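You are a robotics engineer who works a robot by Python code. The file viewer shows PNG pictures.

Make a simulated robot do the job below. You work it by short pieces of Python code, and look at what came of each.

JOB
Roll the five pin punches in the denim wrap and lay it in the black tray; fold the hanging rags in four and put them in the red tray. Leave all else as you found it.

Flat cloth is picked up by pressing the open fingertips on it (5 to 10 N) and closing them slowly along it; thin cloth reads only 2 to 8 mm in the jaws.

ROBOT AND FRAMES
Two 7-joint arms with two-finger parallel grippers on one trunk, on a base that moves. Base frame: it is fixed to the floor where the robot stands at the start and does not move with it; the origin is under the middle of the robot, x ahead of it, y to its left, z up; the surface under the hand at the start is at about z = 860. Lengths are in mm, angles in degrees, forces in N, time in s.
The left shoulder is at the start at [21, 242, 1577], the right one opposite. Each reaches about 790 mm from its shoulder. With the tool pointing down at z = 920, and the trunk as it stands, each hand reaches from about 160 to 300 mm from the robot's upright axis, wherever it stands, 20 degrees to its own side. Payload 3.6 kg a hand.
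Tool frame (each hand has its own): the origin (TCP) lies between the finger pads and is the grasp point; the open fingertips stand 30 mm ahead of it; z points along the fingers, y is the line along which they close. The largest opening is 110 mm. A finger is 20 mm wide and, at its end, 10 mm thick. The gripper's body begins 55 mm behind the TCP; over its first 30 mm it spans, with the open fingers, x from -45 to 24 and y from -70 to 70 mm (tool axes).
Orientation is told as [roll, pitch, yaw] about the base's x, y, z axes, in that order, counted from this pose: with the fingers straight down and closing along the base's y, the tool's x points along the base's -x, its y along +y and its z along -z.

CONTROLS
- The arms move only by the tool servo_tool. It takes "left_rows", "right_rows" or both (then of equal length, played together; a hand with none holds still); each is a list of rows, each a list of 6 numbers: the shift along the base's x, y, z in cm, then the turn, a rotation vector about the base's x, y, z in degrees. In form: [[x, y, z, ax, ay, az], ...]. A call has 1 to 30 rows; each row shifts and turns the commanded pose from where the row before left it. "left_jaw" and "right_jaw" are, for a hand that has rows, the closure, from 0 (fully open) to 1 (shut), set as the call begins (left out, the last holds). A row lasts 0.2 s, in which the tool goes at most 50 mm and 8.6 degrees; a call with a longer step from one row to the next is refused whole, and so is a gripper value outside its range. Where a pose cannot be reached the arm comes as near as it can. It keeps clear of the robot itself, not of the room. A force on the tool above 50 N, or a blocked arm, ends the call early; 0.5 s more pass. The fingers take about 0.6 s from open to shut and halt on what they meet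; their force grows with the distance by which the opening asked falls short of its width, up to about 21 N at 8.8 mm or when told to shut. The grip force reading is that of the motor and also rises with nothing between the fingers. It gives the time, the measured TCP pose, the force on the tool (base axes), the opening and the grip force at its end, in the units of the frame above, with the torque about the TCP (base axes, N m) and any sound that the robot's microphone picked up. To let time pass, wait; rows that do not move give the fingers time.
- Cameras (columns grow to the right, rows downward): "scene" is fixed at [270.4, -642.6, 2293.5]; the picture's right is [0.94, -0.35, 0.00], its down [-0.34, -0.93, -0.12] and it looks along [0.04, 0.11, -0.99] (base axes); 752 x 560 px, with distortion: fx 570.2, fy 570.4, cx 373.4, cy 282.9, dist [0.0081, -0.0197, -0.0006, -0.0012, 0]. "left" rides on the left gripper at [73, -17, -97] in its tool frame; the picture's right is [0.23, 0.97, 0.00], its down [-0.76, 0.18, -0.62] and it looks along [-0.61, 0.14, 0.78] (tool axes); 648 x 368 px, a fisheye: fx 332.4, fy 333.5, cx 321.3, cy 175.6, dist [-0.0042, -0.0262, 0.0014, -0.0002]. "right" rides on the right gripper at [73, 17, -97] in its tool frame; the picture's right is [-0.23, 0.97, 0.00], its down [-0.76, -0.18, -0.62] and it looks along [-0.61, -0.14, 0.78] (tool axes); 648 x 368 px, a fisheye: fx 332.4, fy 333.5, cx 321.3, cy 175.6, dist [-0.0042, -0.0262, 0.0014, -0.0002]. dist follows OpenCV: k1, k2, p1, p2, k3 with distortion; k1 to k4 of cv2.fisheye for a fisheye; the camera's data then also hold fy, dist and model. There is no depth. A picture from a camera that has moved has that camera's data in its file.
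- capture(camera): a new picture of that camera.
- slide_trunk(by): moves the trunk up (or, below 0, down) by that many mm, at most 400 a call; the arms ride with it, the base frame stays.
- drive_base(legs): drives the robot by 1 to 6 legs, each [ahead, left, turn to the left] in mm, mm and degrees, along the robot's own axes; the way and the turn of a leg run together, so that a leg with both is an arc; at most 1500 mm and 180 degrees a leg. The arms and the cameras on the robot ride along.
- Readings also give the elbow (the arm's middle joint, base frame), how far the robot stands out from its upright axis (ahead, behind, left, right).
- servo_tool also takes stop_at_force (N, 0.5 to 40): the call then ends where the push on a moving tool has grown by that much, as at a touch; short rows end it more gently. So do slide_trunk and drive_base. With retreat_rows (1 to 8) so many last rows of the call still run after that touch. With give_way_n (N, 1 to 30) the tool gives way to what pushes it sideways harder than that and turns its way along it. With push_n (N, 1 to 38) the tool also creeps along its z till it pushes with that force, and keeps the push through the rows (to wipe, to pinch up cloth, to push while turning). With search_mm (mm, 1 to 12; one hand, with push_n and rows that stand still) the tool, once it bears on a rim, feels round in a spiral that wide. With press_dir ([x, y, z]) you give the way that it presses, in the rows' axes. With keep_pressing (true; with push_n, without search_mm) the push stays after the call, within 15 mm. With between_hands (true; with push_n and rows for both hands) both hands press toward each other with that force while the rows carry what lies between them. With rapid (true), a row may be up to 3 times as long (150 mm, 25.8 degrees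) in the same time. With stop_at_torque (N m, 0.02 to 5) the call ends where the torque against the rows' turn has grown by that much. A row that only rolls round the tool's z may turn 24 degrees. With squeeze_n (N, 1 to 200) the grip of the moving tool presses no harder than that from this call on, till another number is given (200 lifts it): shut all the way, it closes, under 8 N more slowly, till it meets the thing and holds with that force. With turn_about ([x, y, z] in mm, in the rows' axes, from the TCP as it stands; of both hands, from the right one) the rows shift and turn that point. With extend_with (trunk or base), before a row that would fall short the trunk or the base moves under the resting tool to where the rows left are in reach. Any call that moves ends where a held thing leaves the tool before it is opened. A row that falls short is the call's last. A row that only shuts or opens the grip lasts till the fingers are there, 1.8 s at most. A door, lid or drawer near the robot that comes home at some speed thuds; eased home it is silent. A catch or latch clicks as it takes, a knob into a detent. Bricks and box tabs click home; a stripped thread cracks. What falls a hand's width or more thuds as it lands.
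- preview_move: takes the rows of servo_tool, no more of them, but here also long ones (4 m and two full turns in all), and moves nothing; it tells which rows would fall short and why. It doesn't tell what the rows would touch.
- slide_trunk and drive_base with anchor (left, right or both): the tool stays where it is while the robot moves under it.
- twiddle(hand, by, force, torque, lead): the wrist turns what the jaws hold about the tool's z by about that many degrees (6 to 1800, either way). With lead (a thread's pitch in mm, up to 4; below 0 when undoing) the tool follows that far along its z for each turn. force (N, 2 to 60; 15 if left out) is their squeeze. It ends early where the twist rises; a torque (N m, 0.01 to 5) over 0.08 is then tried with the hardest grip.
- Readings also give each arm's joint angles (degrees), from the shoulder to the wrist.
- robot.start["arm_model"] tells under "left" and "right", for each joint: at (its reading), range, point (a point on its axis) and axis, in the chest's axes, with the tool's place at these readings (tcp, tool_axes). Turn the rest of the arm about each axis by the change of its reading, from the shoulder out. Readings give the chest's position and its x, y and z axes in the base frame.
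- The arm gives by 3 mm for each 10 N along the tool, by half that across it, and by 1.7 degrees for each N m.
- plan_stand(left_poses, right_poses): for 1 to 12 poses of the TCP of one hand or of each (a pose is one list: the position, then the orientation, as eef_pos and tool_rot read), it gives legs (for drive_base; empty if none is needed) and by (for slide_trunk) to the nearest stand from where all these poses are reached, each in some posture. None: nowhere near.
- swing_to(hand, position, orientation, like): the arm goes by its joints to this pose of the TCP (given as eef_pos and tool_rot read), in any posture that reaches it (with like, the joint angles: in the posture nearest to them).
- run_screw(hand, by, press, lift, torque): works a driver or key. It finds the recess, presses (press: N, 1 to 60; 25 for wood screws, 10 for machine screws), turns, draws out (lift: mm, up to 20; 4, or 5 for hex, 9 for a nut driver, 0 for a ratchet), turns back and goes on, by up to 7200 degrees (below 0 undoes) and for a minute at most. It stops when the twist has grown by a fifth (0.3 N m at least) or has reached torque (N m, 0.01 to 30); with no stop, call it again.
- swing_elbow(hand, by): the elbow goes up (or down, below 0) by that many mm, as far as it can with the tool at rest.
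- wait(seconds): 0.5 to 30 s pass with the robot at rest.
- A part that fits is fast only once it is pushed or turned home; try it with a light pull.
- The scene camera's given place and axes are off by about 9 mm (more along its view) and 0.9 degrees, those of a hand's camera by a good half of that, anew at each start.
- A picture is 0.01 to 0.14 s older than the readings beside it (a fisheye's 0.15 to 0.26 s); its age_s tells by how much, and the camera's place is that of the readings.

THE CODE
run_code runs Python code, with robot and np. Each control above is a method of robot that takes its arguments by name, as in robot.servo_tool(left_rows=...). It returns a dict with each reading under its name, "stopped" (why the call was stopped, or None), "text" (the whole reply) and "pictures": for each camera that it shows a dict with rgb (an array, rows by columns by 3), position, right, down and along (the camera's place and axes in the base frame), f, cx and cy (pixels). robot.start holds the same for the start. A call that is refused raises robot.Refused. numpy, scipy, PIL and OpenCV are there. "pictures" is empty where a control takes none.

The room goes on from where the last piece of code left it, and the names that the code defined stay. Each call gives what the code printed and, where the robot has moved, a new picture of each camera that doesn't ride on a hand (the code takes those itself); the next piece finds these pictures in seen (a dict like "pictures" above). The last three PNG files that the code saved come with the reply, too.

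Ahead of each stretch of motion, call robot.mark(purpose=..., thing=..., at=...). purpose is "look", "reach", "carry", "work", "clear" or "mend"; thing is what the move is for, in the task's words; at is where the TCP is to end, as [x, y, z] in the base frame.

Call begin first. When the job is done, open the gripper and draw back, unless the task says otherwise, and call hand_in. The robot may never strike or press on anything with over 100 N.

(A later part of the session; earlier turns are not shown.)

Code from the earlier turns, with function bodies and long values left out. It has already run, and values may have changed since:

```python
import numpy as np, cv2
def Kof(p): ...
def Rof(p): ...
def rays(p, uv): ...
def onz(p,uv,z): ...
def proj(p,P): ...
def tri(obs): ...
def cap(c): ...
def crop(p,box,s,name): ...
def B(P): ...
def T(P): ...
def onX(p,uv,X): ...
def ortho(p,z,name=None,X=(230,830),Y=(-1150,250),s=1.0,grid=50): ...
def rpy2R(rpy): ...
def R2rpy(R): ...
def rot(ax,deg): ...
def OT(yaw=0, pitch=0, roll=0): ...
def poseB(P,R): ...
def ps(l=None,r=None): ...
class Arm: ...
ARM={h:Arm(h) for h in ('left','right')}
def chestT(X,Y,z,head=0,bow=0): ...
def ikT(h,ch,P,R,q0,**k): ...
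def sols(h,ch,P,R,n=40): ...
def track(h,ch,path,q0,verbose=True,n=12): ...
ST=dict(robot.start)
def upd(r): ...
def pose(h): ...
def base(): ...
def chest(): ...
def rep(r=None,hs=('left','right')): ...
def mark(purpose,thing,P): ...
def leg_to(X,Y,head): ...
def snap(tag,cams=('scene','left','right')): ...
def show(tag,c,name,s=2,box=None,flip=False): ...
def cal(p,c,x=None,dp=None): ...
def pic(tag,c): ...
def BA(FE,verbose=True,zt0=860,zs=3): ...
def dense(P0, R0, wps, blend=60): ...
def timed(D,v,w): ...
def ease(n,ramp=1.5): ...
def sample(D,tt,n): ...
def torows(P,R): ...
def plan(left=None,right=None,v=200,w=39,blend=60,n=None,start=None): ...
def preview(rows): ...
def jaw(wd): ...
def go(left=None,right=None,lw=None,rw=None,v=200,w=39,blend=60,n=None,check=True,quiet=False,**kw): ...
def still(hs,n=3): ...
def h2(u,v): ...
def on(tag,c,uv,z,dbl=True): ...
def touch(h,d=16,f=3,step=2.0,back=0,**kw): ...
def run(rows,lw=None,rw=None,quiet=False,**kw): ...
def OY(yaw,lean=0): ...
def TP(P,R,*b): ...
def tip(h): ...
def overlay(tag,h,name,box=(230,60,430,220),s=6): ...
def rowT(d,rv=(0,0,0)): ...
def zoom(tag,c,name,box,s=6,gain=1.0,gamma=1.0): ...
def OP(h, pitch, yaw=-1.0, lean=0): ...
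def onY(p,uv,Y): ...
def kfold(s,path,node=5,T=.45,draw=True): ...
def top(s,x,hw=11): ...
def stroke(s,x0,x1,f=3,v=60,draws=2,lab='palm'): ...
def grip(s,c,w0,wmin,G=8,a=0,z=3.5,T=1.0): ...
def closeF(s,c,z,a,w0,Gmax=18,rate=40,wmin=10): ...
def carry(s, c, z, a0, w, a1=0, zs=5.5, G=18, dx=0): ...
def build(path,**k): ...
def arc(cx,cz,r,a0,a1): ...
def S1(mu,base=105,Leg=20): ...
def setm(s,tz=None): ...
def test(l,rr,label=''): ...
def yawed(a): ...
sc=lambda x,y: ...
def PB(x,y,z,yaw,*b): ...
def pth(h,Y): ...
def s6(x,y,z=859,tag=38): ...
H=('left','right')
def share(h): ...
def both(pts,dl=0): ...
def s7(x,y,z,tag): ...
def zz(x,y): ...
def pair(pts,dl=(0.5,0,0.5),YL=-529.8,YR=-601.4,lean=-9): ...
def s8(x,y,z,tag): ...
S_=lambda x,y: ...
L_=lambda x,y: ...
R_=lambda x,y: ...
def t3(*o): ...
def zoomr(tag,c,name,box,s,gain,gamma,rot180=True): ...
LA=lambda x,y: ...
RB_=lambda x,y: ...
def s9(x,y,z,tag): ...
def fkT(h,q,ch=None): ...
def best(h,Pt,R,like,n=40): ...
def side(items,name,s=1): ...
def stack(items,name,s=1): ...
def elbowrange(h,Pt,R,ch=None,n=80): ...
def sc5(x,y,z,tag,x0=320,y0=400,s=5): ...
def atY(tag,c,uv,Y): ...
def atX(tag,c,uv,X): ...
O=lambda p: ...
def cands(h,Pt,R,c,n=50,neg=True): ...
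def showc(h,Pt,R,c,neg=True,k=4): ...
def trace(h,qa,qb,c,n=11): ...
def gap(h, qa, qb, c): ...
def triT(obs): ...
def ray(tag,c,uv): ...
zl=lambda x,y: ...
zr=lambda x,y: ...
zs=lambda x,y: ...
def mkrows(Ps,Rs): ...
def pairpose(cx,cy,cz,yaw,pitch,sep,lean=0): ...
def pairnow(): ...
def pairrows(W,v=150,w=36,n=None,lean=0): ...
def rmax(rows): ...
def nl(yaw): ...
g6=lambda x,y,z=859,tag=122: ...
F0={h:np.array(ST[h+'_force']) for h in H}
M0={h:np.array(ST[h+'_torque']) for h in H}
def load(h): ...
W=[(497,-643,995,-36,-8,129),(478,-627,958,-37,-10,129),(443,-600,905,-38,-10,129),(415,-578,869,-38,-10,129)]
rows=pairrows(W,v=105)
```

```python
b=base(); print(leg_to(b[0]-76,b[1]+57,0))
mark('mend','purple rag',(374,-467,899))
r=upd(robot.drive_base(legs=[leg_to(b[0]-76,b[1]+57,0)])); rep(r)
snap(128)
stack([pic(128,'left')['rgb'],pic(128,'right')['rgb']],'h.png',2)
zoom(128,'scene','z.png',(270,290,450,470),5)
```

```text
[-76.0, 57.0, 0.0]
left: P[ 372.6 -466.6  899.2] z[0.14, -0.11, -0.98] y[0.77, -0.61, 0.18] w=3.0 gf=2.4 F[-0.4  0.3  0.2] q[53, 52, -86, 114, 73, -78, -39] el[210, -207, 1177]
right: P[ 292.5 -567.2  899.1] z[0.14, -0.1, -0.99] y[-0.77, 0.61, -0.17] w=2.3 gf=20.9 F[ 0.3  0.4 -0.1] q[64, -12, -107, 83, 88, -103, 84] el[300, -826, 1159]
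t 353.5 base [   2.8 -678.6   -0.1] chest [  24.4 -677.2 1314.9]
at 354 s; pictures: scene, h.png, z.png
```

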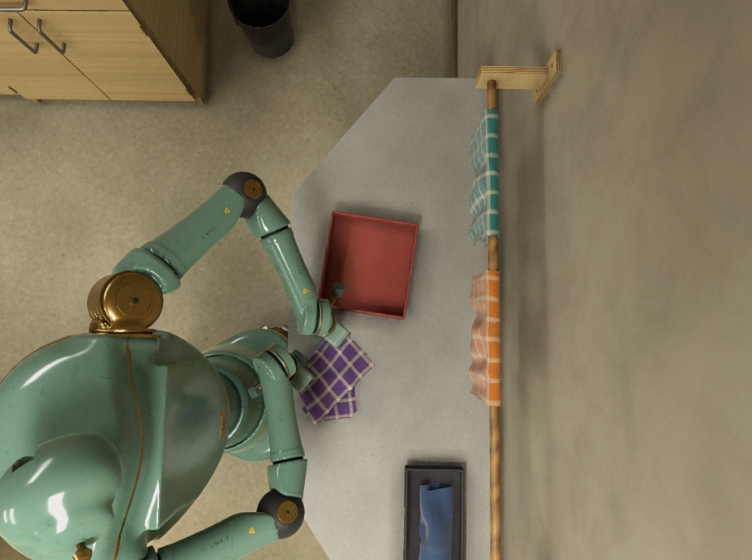

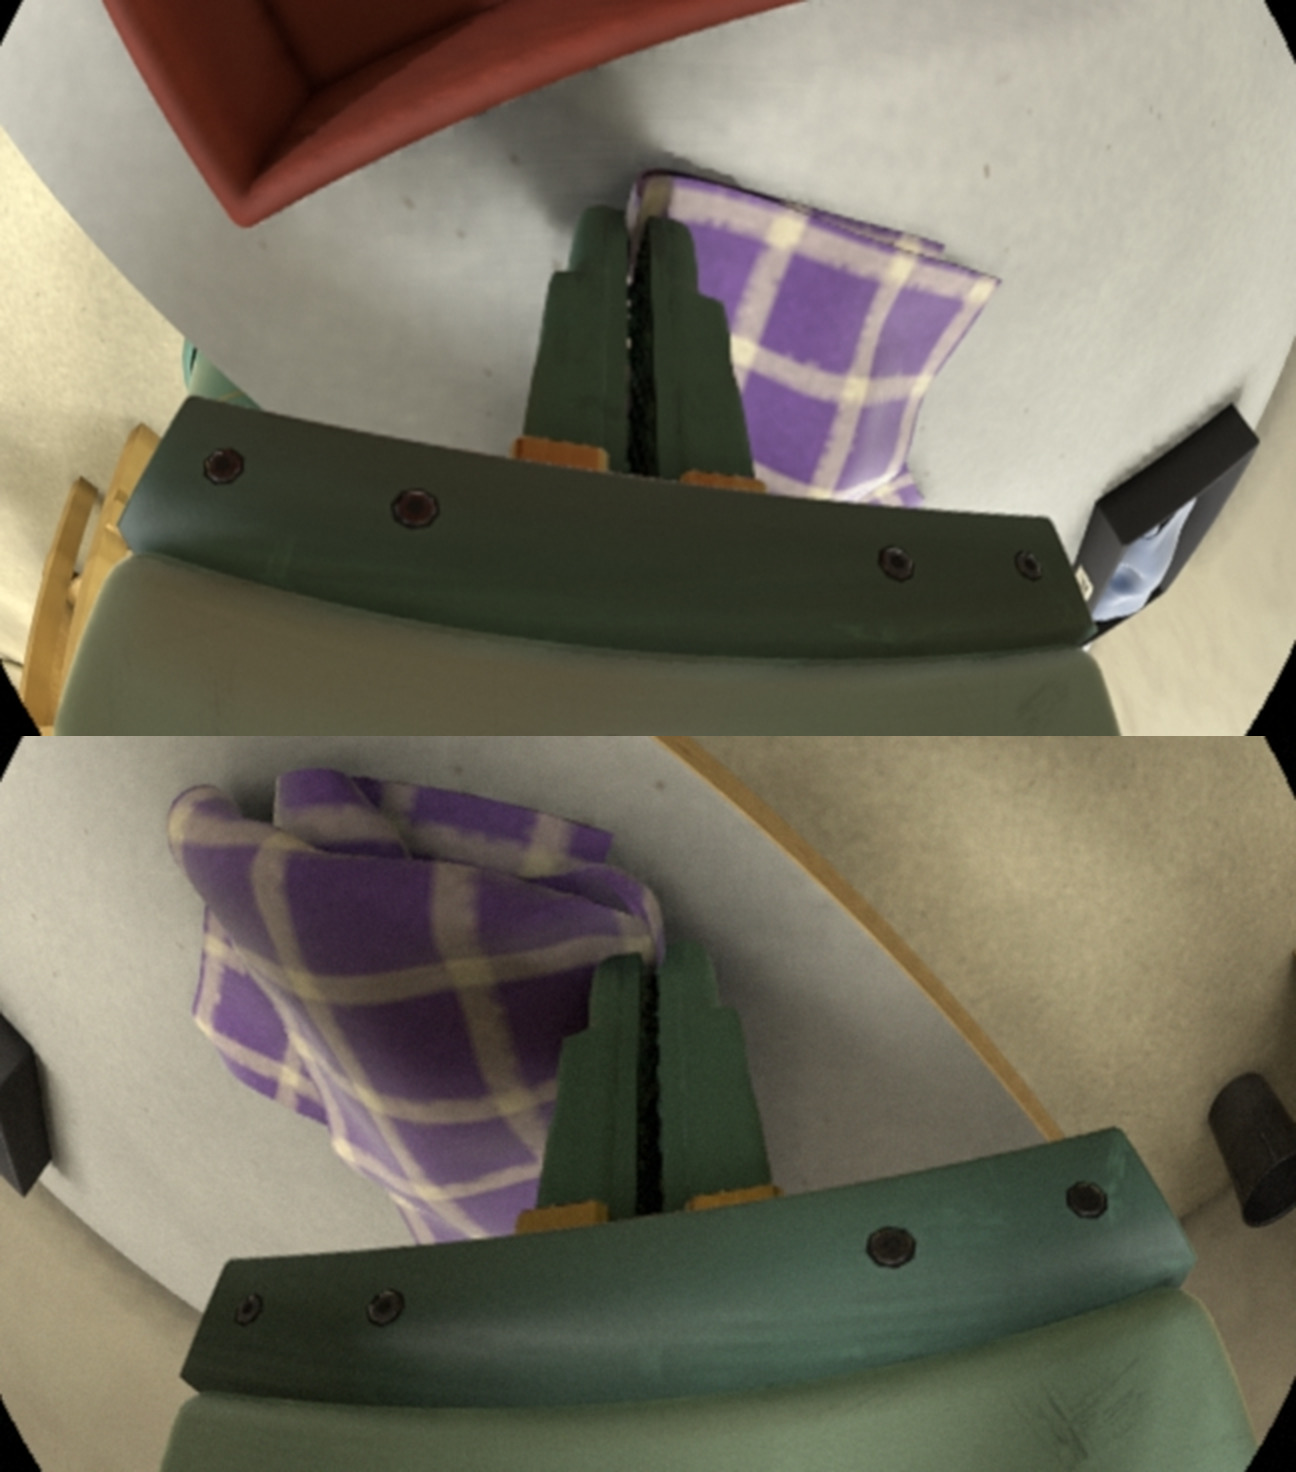

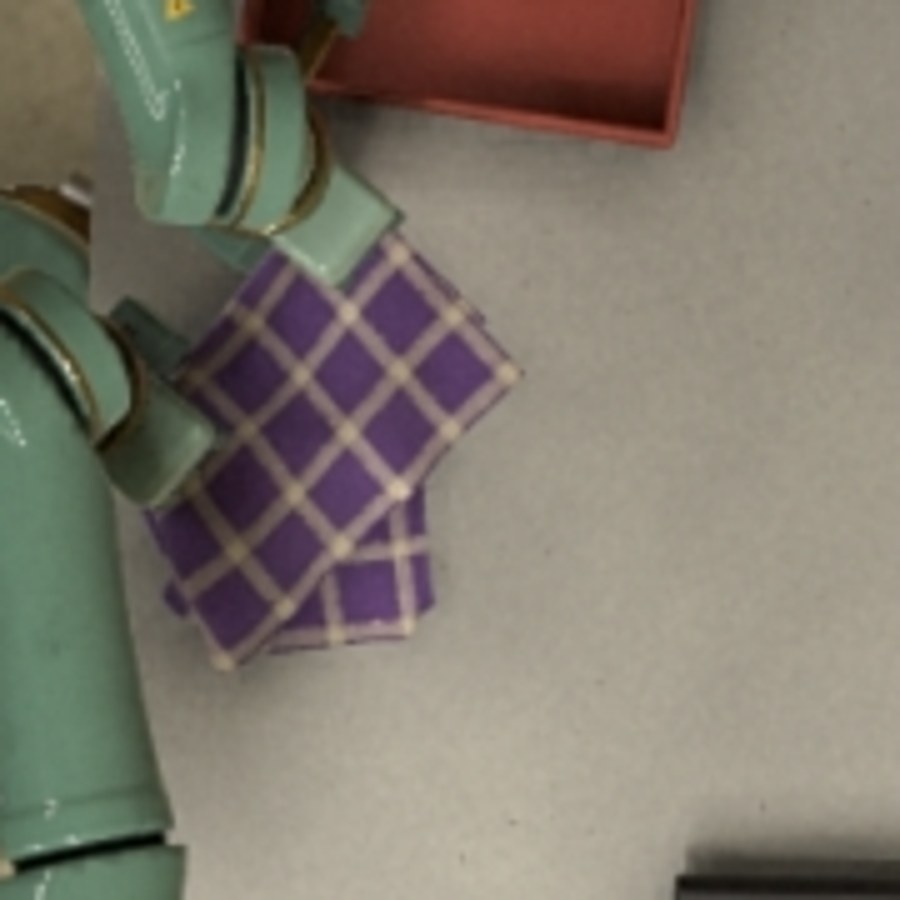

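```python
zoom(128,'left','z.png',(305,70,515,190),6,gamma=0.8)
P=on(128,'left',[(1001,281),(944,246),(650,174),(936,255),(800,207)],861); print(P)
for p in [(522,373),(485,318),(225,668),(435,600)]: print(sc5(p[0],p[1],861,128,270,290))
n_,l_=nl(-38); print([( (p-tip('left'))@n_, (p-tip('left'))@l_) for p in P])
```

```text
[[ 472.6 -552.5  861. ]
 [ 453.5 -527.   861. ]
 [ 386.  -465.7  861. ]
 [ 450.3 -528.9  861. ]
 [ 415.8 -492.6  861. ]]
[ 473.9 -550.   861. ]
[ 455.1 -523.1  861. ]
[ 329.8 -695.5  861. ]
[ 432.5 -661.4  861. ]
[(np.float64(126.46444615038618), np.float64(-6.0464936172328905)), (np.float64(95.6252570468741), np.float64(2.278861364028862)), (np.float64(4.7633057872767415), np.float64(9.06205093124275)), (np.float64(94.32428292674805), np.float64(-1.1101151374929696)), (np.float64(44.795876867000096), np.float64(6.199581455532336))]
at 354 s; pictures: z.png
```

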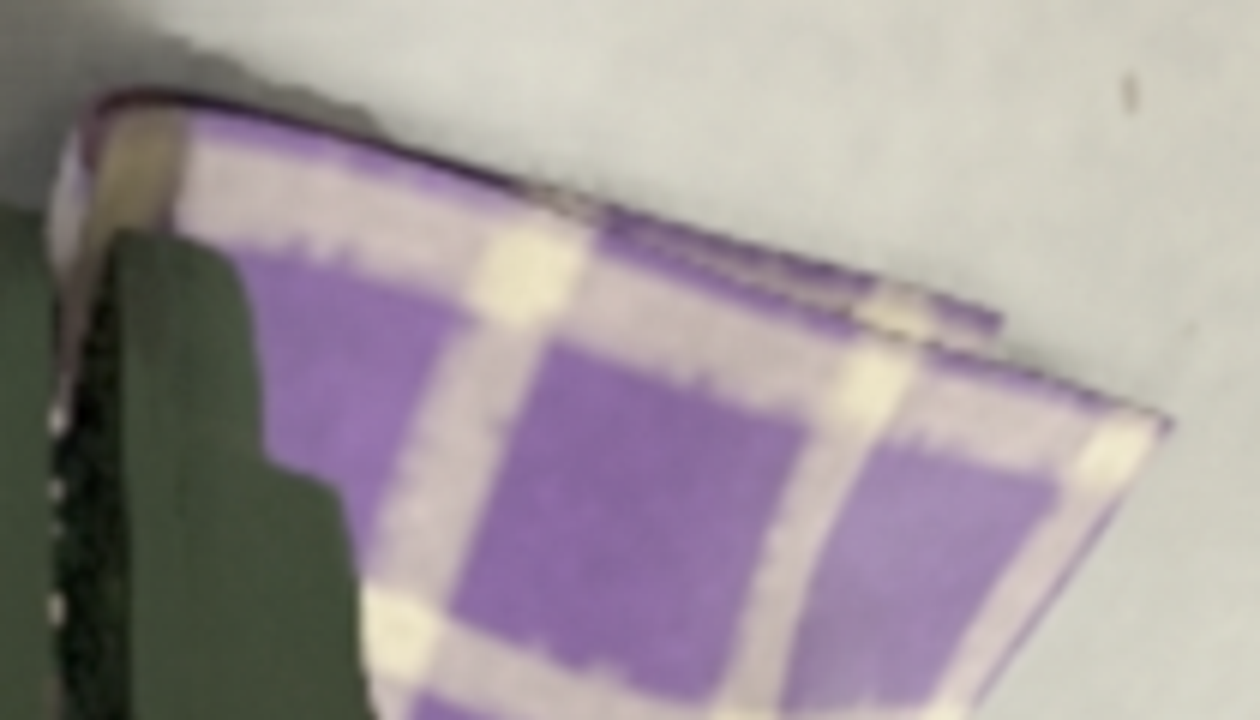

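```python
p=pairnow(); print(p)
n1,l1=nl(p[3]); c=p[:3]
W=[tuple(c-10*n1+[0,0,3])+(p[3],-10,129),tuple(c-20*n1+[0,0,16])+(p[3],-9,129),(335,-513,925,-28,-6,127),(385,-516,935,15,-2,120),(416,-518,905,47,2,112)]
rows=pairrows(W,v=120,w=38)
rows={h:[rowT([0,0,0])]+x for h,x in rows.items()}
print(len(rows['left']),rmax(rows)); print(preview(rows))
```

```text
[ 336.7 -520.1  869.6  -38.6  -10.   128.4]
16 {'left': (16, 22, np.float64(7.7)), 'right': (16, 25, np.float64(7.7))}
every row is in reach
at 354 s; pictures: scene
```

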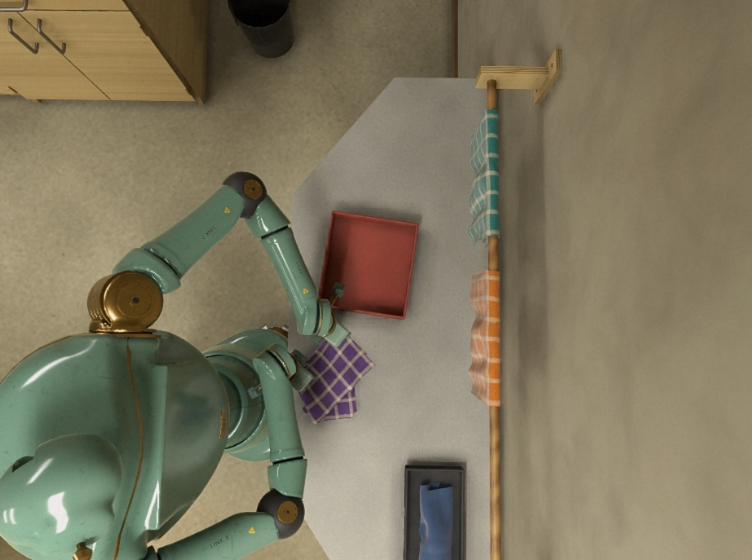

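```python
W=[tuple(c-5*n1+[0,0,3])+(p[3]+4.5,-10,129),tuple(c-10*n1+[0,0,17])+(p[3]+9,-9,129),(342,-515,925,-18,-6,127),(385,-516,932,17,-2,120),(416,-518,905,47,2,112)]
rows=pairrows(W,v=120,w=38)
rows={h:[rowT([0,0,0])]+x for h,x in rows.items()}
print(len(rows['left']),rmax(rows)); t=preview(rows); print(t)
assert 'every row' in t
mark('mend','purple rag',(416,-518,935))
r=run(rows,lw=32,rw=32)
snap(129)
stack([pic(129,'left')['rgb'],pic(129,'right')['rgb']],'h.png',2)
zoom(129,'scene','z.png',(270,290,450,470),5)
```

```text
15 {'left': (15, 21, np.float64(7.5)), 'right': (15, 23, np.float64(7.5))}
every row is in reach
NOTE ['stops so far: 1']
left: P[ 376.4 -480.   934.1] z[-0.02, -0.02, -1.0] y[0.68, 0.73, -0.03] w=32.0 gf=0.0 F[ 0.2 -0.2  0.3] q[60, 47, -85, 111, 92, -95, 52] el[242, -229, 1187]
right: P[ 458.6 -556.2  934.3] z[-0.03, -0.02, -1.0] y[-0.68, -0.73, 0.04] w=32.3 gf=0.0 F[-0.3  0.1 -0.4] q[67, -22, -86, 36, 94, -97, -49] el[296, -778, 1194]
t 357.2 base [   2.8 -678.6   -0.1] chest [  25.3 -677.9 1315.3]
at 357 s; pictures: scene, h.png, z.png
```

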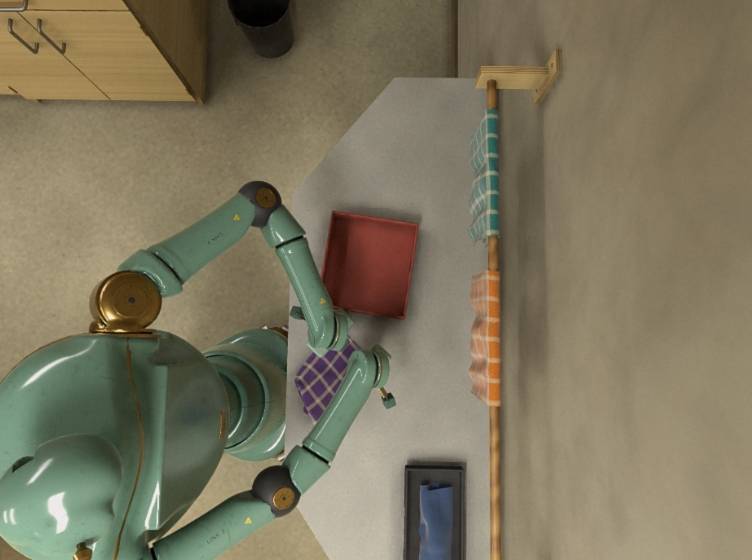

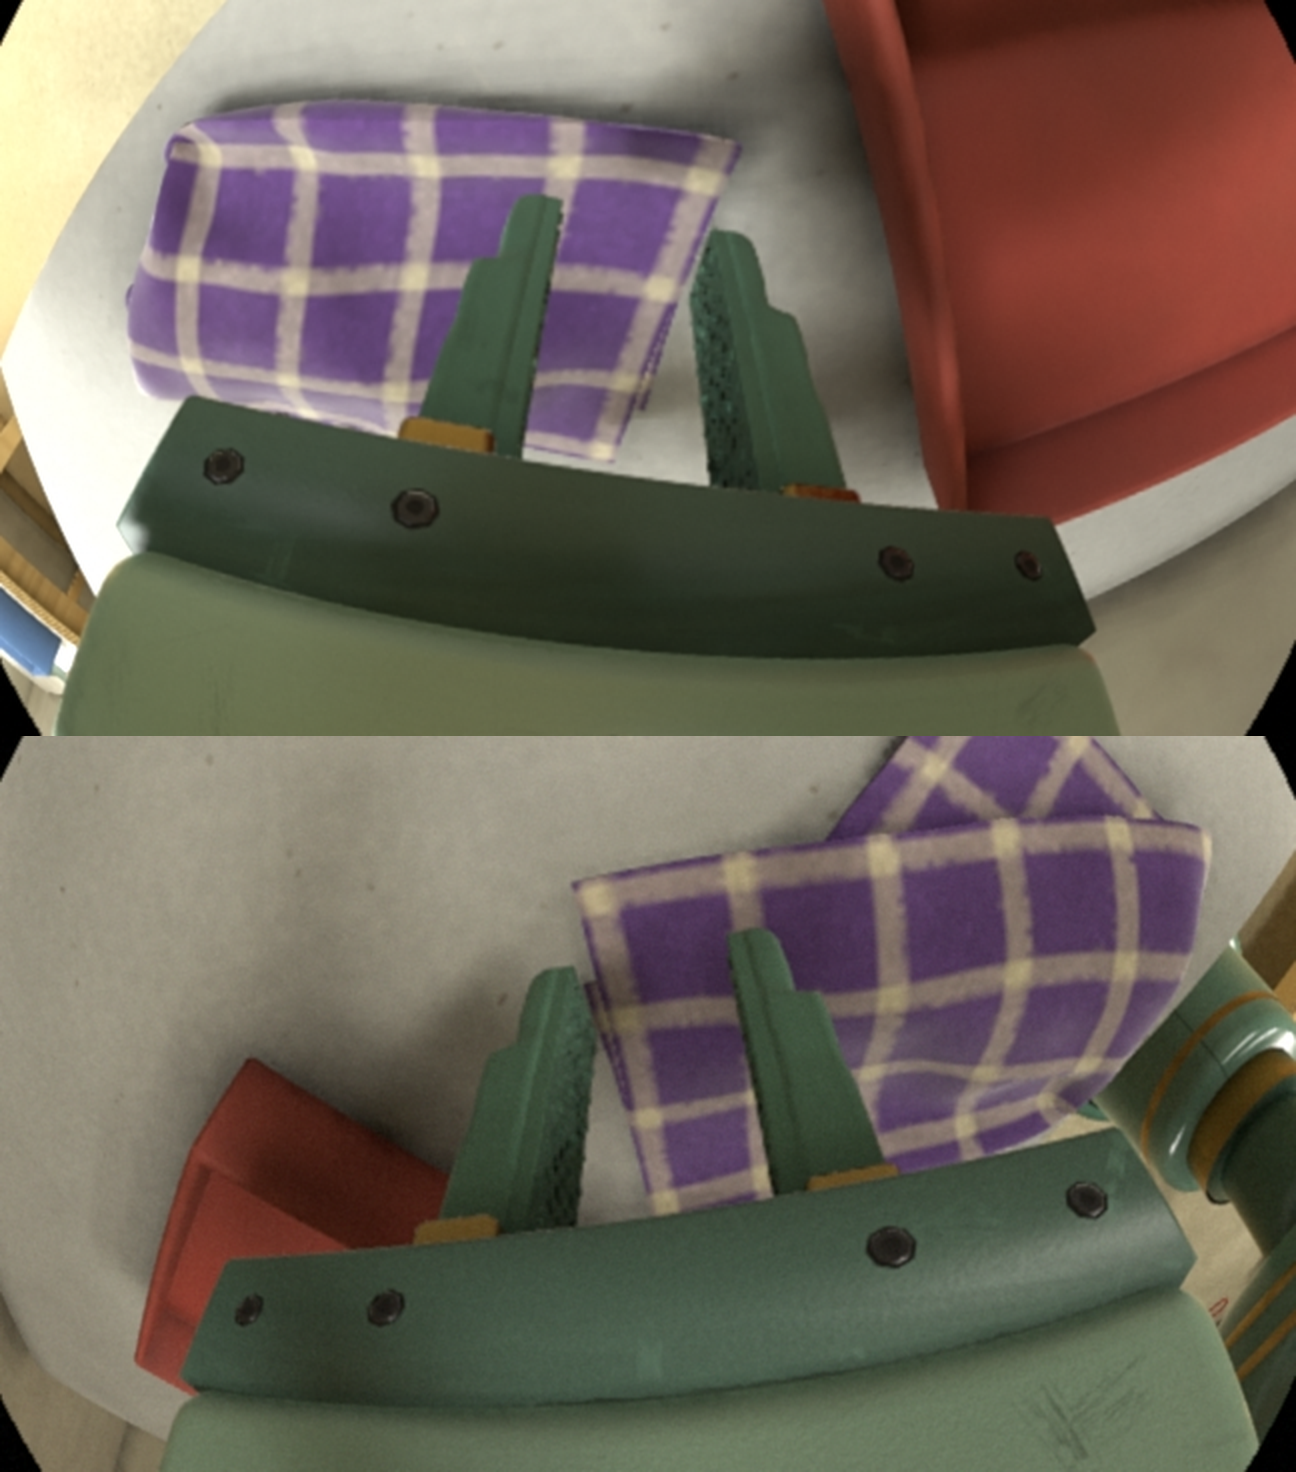

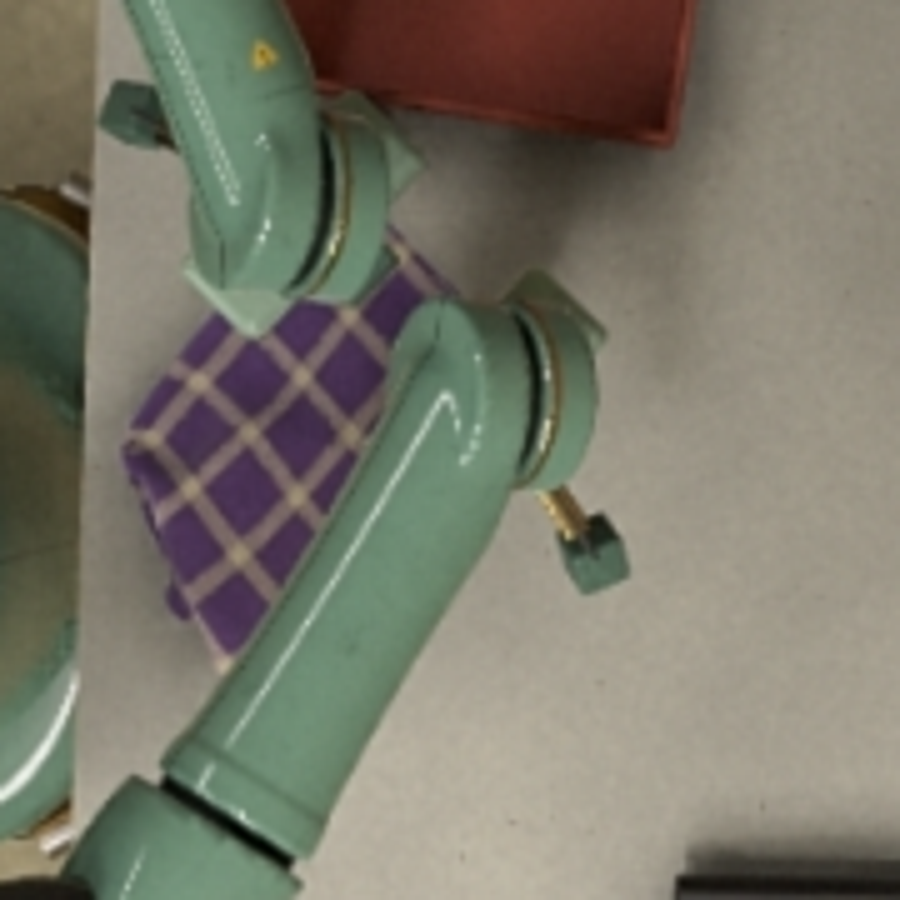

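```python
p=pairnow(); n2,l2=nl(p[3]); print(p)
def rel(h,tag,uv,z=861):
    P=on(tag,h,uv,z); n_,l_=nl(pairnow()[3])
    for u,q in zip(uv,P): print(h,u,q.round(1),'n',round(float((q-tip(h))@n_),1),'l',round(float((q-tip(h))@l_),1))
rel('left',129,[(740,146),(718,205),(680,290),(645,410),(613,460),(570,122)])
rel('right',129,[(572,884-736),(584,984-736),(596,984-736),(620,1080-736),(650,1200-736),(740,853-736)])
rel('left',129,[(823,0),(870,180),(905,370),(940,510)],906)
print(preview(pairrows([(416,-518,861,47,2,110),(392,-497,861,47,2,110)],v=100)))
```

```text
[ 416.7 -518.8  904.2   47.1    2.   112. ]
left (740, 146) [ 385.7 -451.7  861. ] n 28.0 l 12.4
left (718, 205) [ 399.2 -465.5  861. ] n 27.1 l -6.9
left (680, 290) [ 419.8 -489.2  861. ] n 23.8 l -38.1
left (645, 410) [ 459.  -524.4  861. ] n 24.7 l -90.8
left (613, 460) [ 476.3 -548.8  861. ] n 18.6 l -120.1
left (570, 122) [ 356.6 -489.   861. ] n -19.2 l 8.4
right (572, 148) [ 481.3 -553.3  861. ] n 18.7 l -14.8
right (584, 248) [ 462.1 -528.4  861. ] n 23.9 l 16.2
right (596, 248) [ 459.2 -530.3  861. ] n 20.5 l 17.1
right (620, 344) [ 434.  -504.4  861. ] n 22.3 l 53.2
right (650, 464) [ 393.1 -462.1  861. ] n 25.4 l 111.9
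right (740, 117) [ 448.8 -585.9  861. ] n -27.3 l -13.2
left (823, 0) [ 347.8 -419.7  906. ] n 25.6 l 62.0
left (870, 180) [ 388.  -426.1  906. ] n 48.3 l 28.1
left (905, 370) [ 444.2 -434.9  906. ] n 80.1 l -19.0
left (940, 510) [ 512.7 -439.   906. ] n 123.8 l -71.9
right hand would fall short: row 2, 5 (row 2: joint 2 at its end (1 is at the shoulder); short by 17.0 mm and 0.0 degrees; the last pose is in reach with the trunk moved by -200.0 mm; with extend_with the robot looks for a place from which the rows are in reach)
at 357 s; pictures: scene
```

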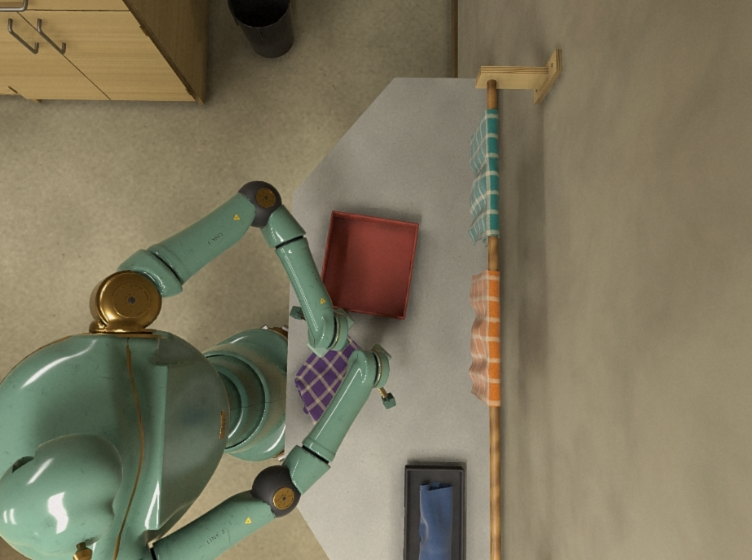

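```python
for h in H:
    P,R=pose(h); w=ST[h+'_gripper_width']
    pts=[P+R@np.array([x,y,30]) for x in (10,-10) for y in (-w/2,w/2)]
    print(h,(np.array(proj(pic(129,h),[B(q) for q in pts]))*2).round(0).tolist())
zoom(129,'left','z.png',(240,85,400,150),8); zoom(129,'right','z2.png',(250,85,410,150),8)
```

```text
left [[560.0, 182.0], [704.0, 211.0], [547.0, 260.0], [681.0, 285.0]]
right [[577.0, 234.0], [723.0, 205.0], [600.0, 308.0], [737.0, 283.0]]
at 357 s; pictures: z.png, z2.png
```

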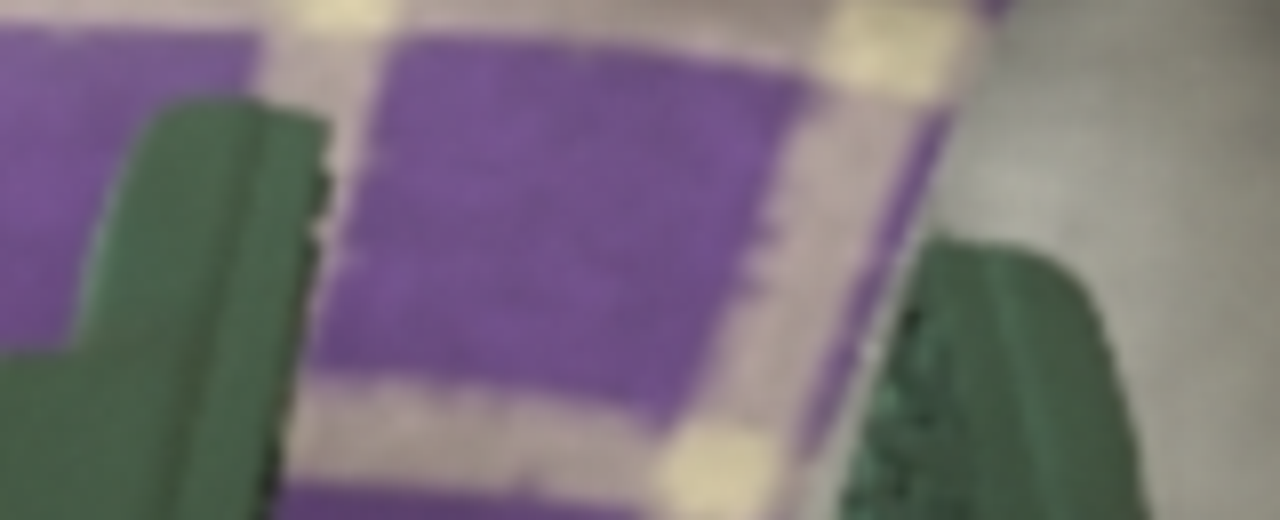

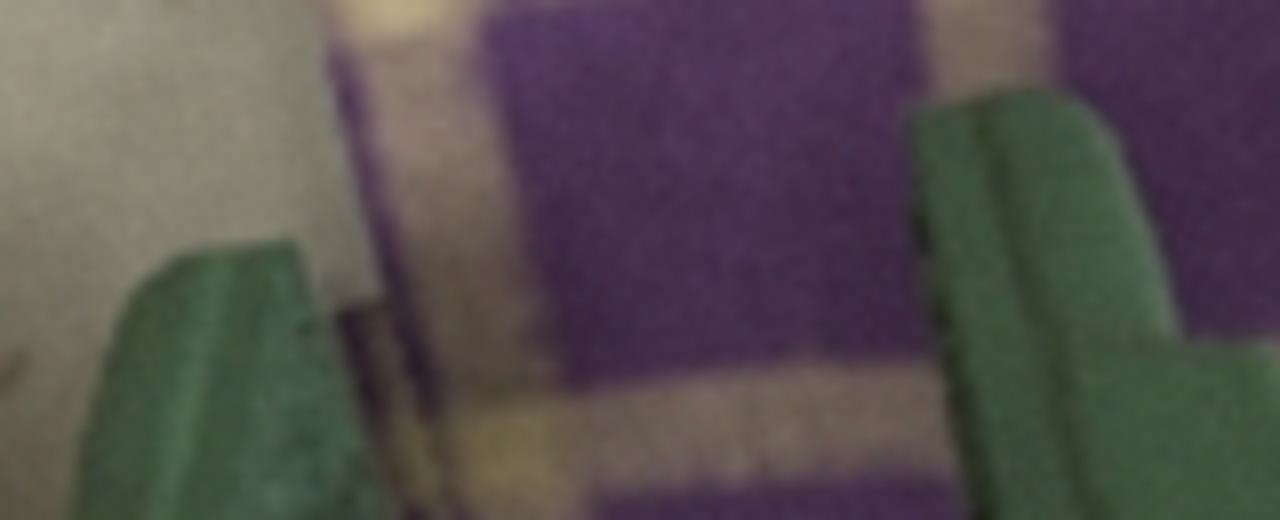

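```python
rel('left',129,[(823,0),(870,180),(905,370),(940,510)],859)
rel('left',129,[(868,0),(905,180),(935,370),(950,500)],906)
zoom(129,'left','z.png',(380,0,520,270),4,gamma=0.7)
```

```text
left (823, 0) [ 358.7 -412.9  859. ] n 38.0 l 58.6
left (870, 180) [ 413.6 -421.7  859. ] n 68.9 l 12.5
left (905, 370) [ 490.1 -433.7  859. ] n 112.3 l -51.7
left (940, 510) [ 583.5 -439.2  859. ] n 171.8 l -123.9
left (868, 0) [ 351.4 -411.3  906. ] n 34.2 l 65.0
left (905, 180) [ 391.5 -418.7  906. ] n 56.1 l 30.6
left (935, 370) [ 448.6 -427.1  906. ] n 88.9 l -16.9
left (950, 500) [ 509.3 -434.6  906. ] n 124.6 l -66.4
at 357 s; pictures: z.png
```

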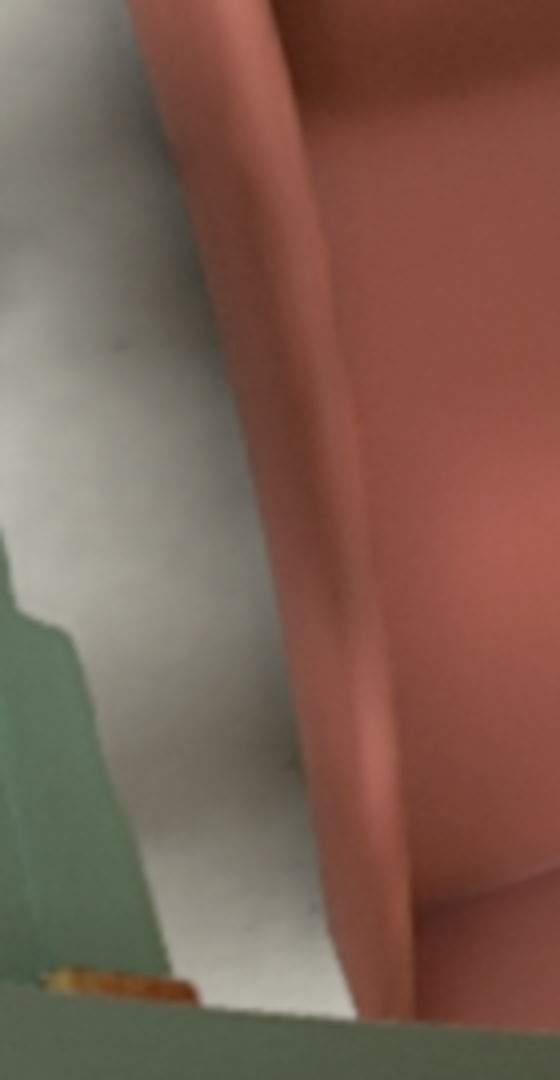

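```python
c=np.array([25.3+5,-677.9+130,1315.3])
for P_ in [(425,-510,861,47,2,108),(405,-491,861,47,2,108)]:
    pp=pairpose(*P_)
    for h in H:
        Pt=pp[h][0]+30*pp[h][1][:,2]
        try: showc(h,Pt,pp[h][1],(c,chest()[1]) if False else None)
        except Exception as e: pass
```

```text
at 357 s; pictures: none, as the robot has not moved
```

```python
def chAt(X,Y,dz=0):
    c,Rc=chest(); b=base(); return (c+np.array([X-b[0],Y-b[1],dz]),Rc)
def near(h,Pt,R,ch,q0=None):
    q0=np.array(ST[h+'_joint angles']) if q0 is None else q0
    q,ep,er,Pj=ikT(h,ch,TP(Pt,R)[0],R,q0); return q.round(0).astype(int).tolist(),round(ep,1),round(er,1),Pj[3].round(0).tolist()
def chk(P_,X,Y,dz=0):
    pp=pairpose(*P_)
    for h in H: print('  ',h,near(h,pp[h][0]+30*pp[h][1][:,2],pp[h][1],chAt(X,Y,dz)))
for X,Y in [(5,-550),(10,-480),(30,-450)]:
    print(X,Y)
    for P_ in [(405,-491,861,47,2,108),(420,-480,1210,20,-30,108)]: chk(P_,X,Y)
print('tray')
for P_ in [(400,-300,870,-8,-10,108),(540,-320,1030,-8,-10,108),(400,-300,1200,-8,-30,108)]: chk(P_,30,-300)
print(ARM['left'].rng,ARM['right'].rng)
```

```text
5 -550
   left ([57, 29, -89, 102, 85, -96, 61], np.float64(0.0), np.float64(0.0), [278.0, -182.0, 1143.0])
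   right ([63, 1, -89, 65, 91, -95, -42], np.float64(0.0), np.float64(0.0), [316.0, -768.0, 1155.0])
   left ([107, 30, -85, 130, 131, -135, 77], np.float64(0.0), np.float64(0.0), [325.0, -179.0, 1385.0])
   right ([99, 17, -79, 115, 108, -113, 23], np.float64(0.0), np.float64(0.0), [352.0, -853.0, 1349.0])
10 -480
   left ([57, 17, -90, 95, 86, -98, 67], np.float64(0.1), np.float64(0.0), [300.0, -173.0, 1134.0])
   right ([62, 14, -89, 78, 91, -96, -41], np.float64(0.2), np.float64(0.0), [316.0, -769.0, 1154.0])
   left ([108, 16, -86, 121, 132, -135, 83], np.float64(0.0), np.float64(0.0), [350.0, -182.0, 1396.0])
   right ([98, 30, -77, 124, 110, -112, 19], np.float64(0.1), np.float64(0.0), [335.0, -852.0, 1343.0])
30 -450
   left ([57, 13, -92, 95, 85, -99, 72], np.float64(0.0), np.float64(0.0), [322.0, -167.0, 1128.0])
   right ([61, 21, -89, 87, 90, -96, -39], np.float64(0.0), np.float64(0.0), [327.0, -774.0, 1153.0])
   left ([110, 9, -87, 119, 134, -135, 88], np.float64(0.0), np.float64(0.0), [372.0, -187.0, 1406.0])
   right ([98, 36, -76, 131, 112, -112, 20], np.float64(0.0), np.float64(0.0), [338.0, -853.0, 1345.0])
tray
   left ([57, 23, -92, 104, 73, -97, 16], np.float64(0.0), np.float64(0.0), [314.0, 38.0, 1139.0])
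   right ([61, 22, -98, 105, 75, -98, 38], np.float64(0.0), np.float64(0.0), [324.0, -629.0, 1150.0])
   left ([76, 14, -78, 84, 99, -110, 4], np.float64(0.0), np.float64(0.0), [370.0, -8.0, 1228.0])
   right ([81, 21, -85, 91, 102, -107, 21], np.float64(0.0), np.float64(0.0), [366.0, -628.0, 1251.0])
   left ([98, 25, -77, 133, 119, -128, 52], np.float64(0.0), np.float64(0.0), [367.0, 46.0, 1345.0])
   right ([114, 19, -91, 131, 123, -119, 69], np.float64(0.0), np.float64(0.0), [356.0, -617.0, 1422.0])
[[ -66.  170.]
 [ -23.  147.]
 [-147.  147.]
 [   2.  144.]
 [-164.  164.]
 [-164.  164.]
 [-172.  172.]] [[ -66.  170.]
 [ -23.  147.]
 [-147.  147.]
 [   2.  144.]
 [-164.  164.]
 [-164.  164.]
 [-172.  172.]]
at 357 s; pictures: none, as the robot has not moved
```

```python
mark('reach','purple rag',(416,-518,935))
r=upd(robot.drive_base(legs=[leg_to(10,-505,0)],anchor='both')); rep(r); print(r['text'][-400:])
snap(130)
stack([pic(130,'left')['rgb'],pic(130,'right')['rgb']],'h.png',2)
print(pairnow())
```

```text
left: P[ 375.8 -479.2  934.8] z[-0.02, -0.03, -1.0] y[0.68, 0.73, -0.04] w=32.0 gf=0.0 F[0.1 0.1 0.4] q[63, 18, -90, 99, 93, -102, 71] el[315, -194, 1161]
right: P[ 457.4 -555.6  934.7] z[-0.02, -0.02, -1.0] y[-0.68, -0.73, 0.03] w=32.3 gf=0.1 F[ 0.1  0.3 -0.4] q[66, 16, -86, 82, 97, -102, -39] el[326, -801, 1173]
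t 361.3 base [   8.1 -507.1    0.2] chest [  31.9 -505.1 1315.2]
nger_force: 0.1
right_joint angles: [65.7, 15.6, -85.9, 81.7, 96.6, -102.2, -38.7]
right_elbow: [17.1, -865.0, 1173.1]
trunk travel left (down, up): [-429.0, 334.0]
robot x, y, heading: [-174.2, -476.3, -20.8]
stands out: [510.0, 320.0, 360.0, 360.0]
chest position: [-151.2, -483.0, 1315.2]
chest axes: [[0.9325, -0.3566, -0.0574], [0.3572, 0.934, 0.0003], [0.0535, -0.0208, 0.9983]]
stops so far: 1
[ 415.9 -518.2  904.8   46.9    2.   111.7]
at 361 s; pictures: scene, h.png
```

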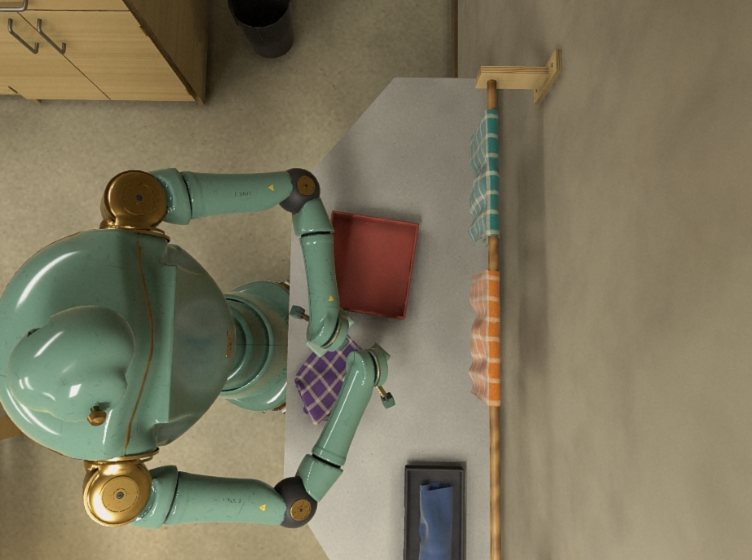

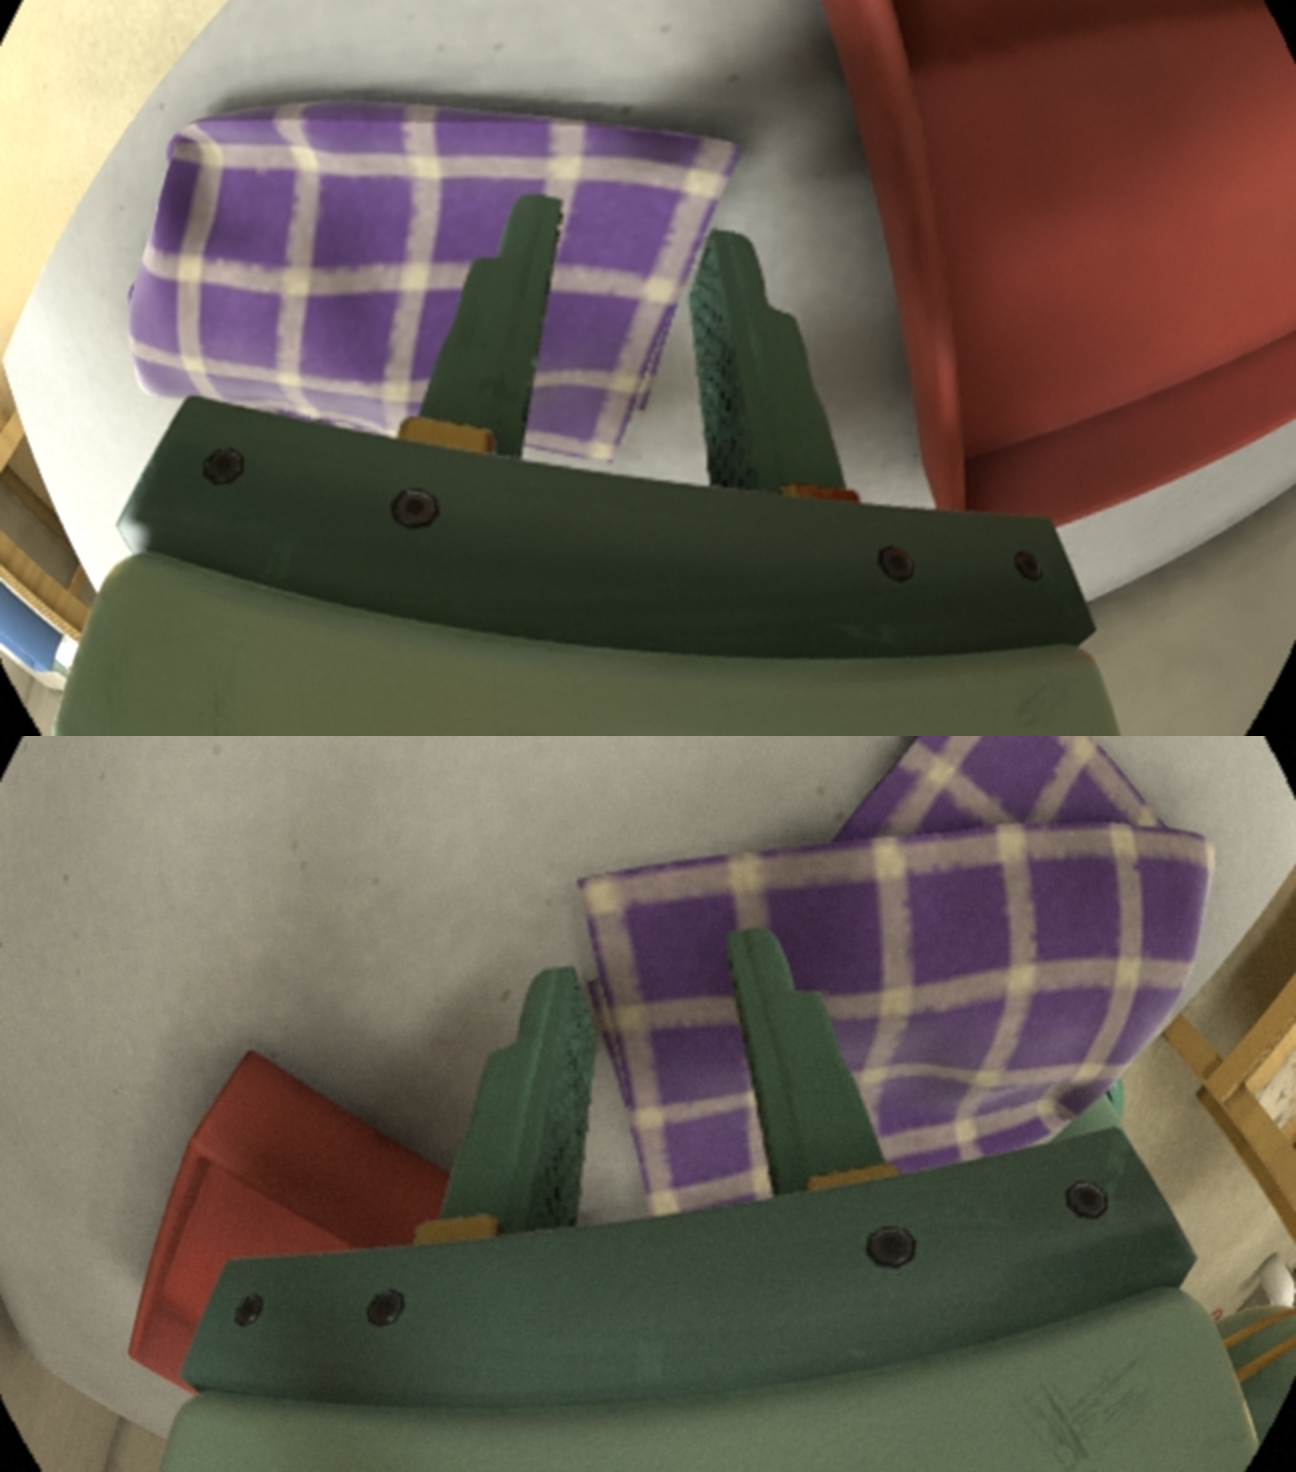

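```python
def zero():
    global F0,M0
    F0={h:np.array(ST[h+'_force']) for h in H}; M0={h:np.array(ST[h+'_torque']) for h in H}
n2,l2=nl(46.9)
tL=tip('left')+13.5*n2-8*l2; tR=tip('right')+10*n2-4*l2; tL[2]=tR[2]=864
mark('reach','purple rag',(tL+tR)/2+[0,0,30])
RL=OP('left',2,47); RR=OP('right',2,47)
r=go(left=[TP(tL+[0,0,14],RL),TP(tL,RL)],right=[TP(tR+[0,0,14],RR),TP(tR,RR)],v=90,blend=10)
zero()
r=run({h:[rowT([0,0,0])]*4 for h in H},push_n=5)
for h in H: print(load(h))
snap(131,H)
stack([pic(131,'left')['rgb'],pic(131,'right')['rgb']],'h.png',2)
```

```text
NOTE ['stops so far: 1']
left: P[ 390.8 -474.9  893.8] z[-0.02, -0.03, -1.0] y[0.68, 0.73, -0.04] w=32.0 gf=0.0 F[-0.   0.1  0.3] q[59, 17, -89, 91, 88, -96, 62] el[305, -200, 1142]
right: P[ 467.3 -551.   893.7] z[-0.03, -0.03, -1.0] y[-0.68, -0.73, 0.04] w=32.3 gf=0.0 F[ 0.1  0.4 -0.2] q[62, 12, -86, 72, 91, -97, -46] el[318, -782, 1154]
t 362.4 base [   8.1 -507.2    0.2] chest [  32.  -504.8 1315.2]
NOTE ['stops so far: 1']
left: P[ 390.6 -474.8  889.3] z[-0.02, -0.03, -1.0] y[0.68, 0.73, -0.04] w=32.0 gf=0.4 F[-1.1  0.6  6.4] q[58, 17, -89, 90, 87, -96, 62] el[303, -202, 1139]
right: P[ 466.9 -551.1  889.2] z[-0.02, -0.03, -1.0] y[-0.68, -0.73, 0.04] w=32.3 gf=0.2 F[ 1.2 -0.4  6. ] q[62, 12, -86, 72, 90, -96, -46] el[318, -780, 1152]
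t 363.7 base [   8.1 -507.1    0.2] chest [  31.4 -504.5 1315.4]
('left', array([-1.1,  0.6,  6.1]), 'along n', -8.2, 'along l', 4.2, 'z', 859.3)
('right', array([ 1.1, -0.7,  6.2]), 'along n', -23.6, 'along l', 4.0, 'z', 859.2)
at 364 s; pictures: scene, h.png
```

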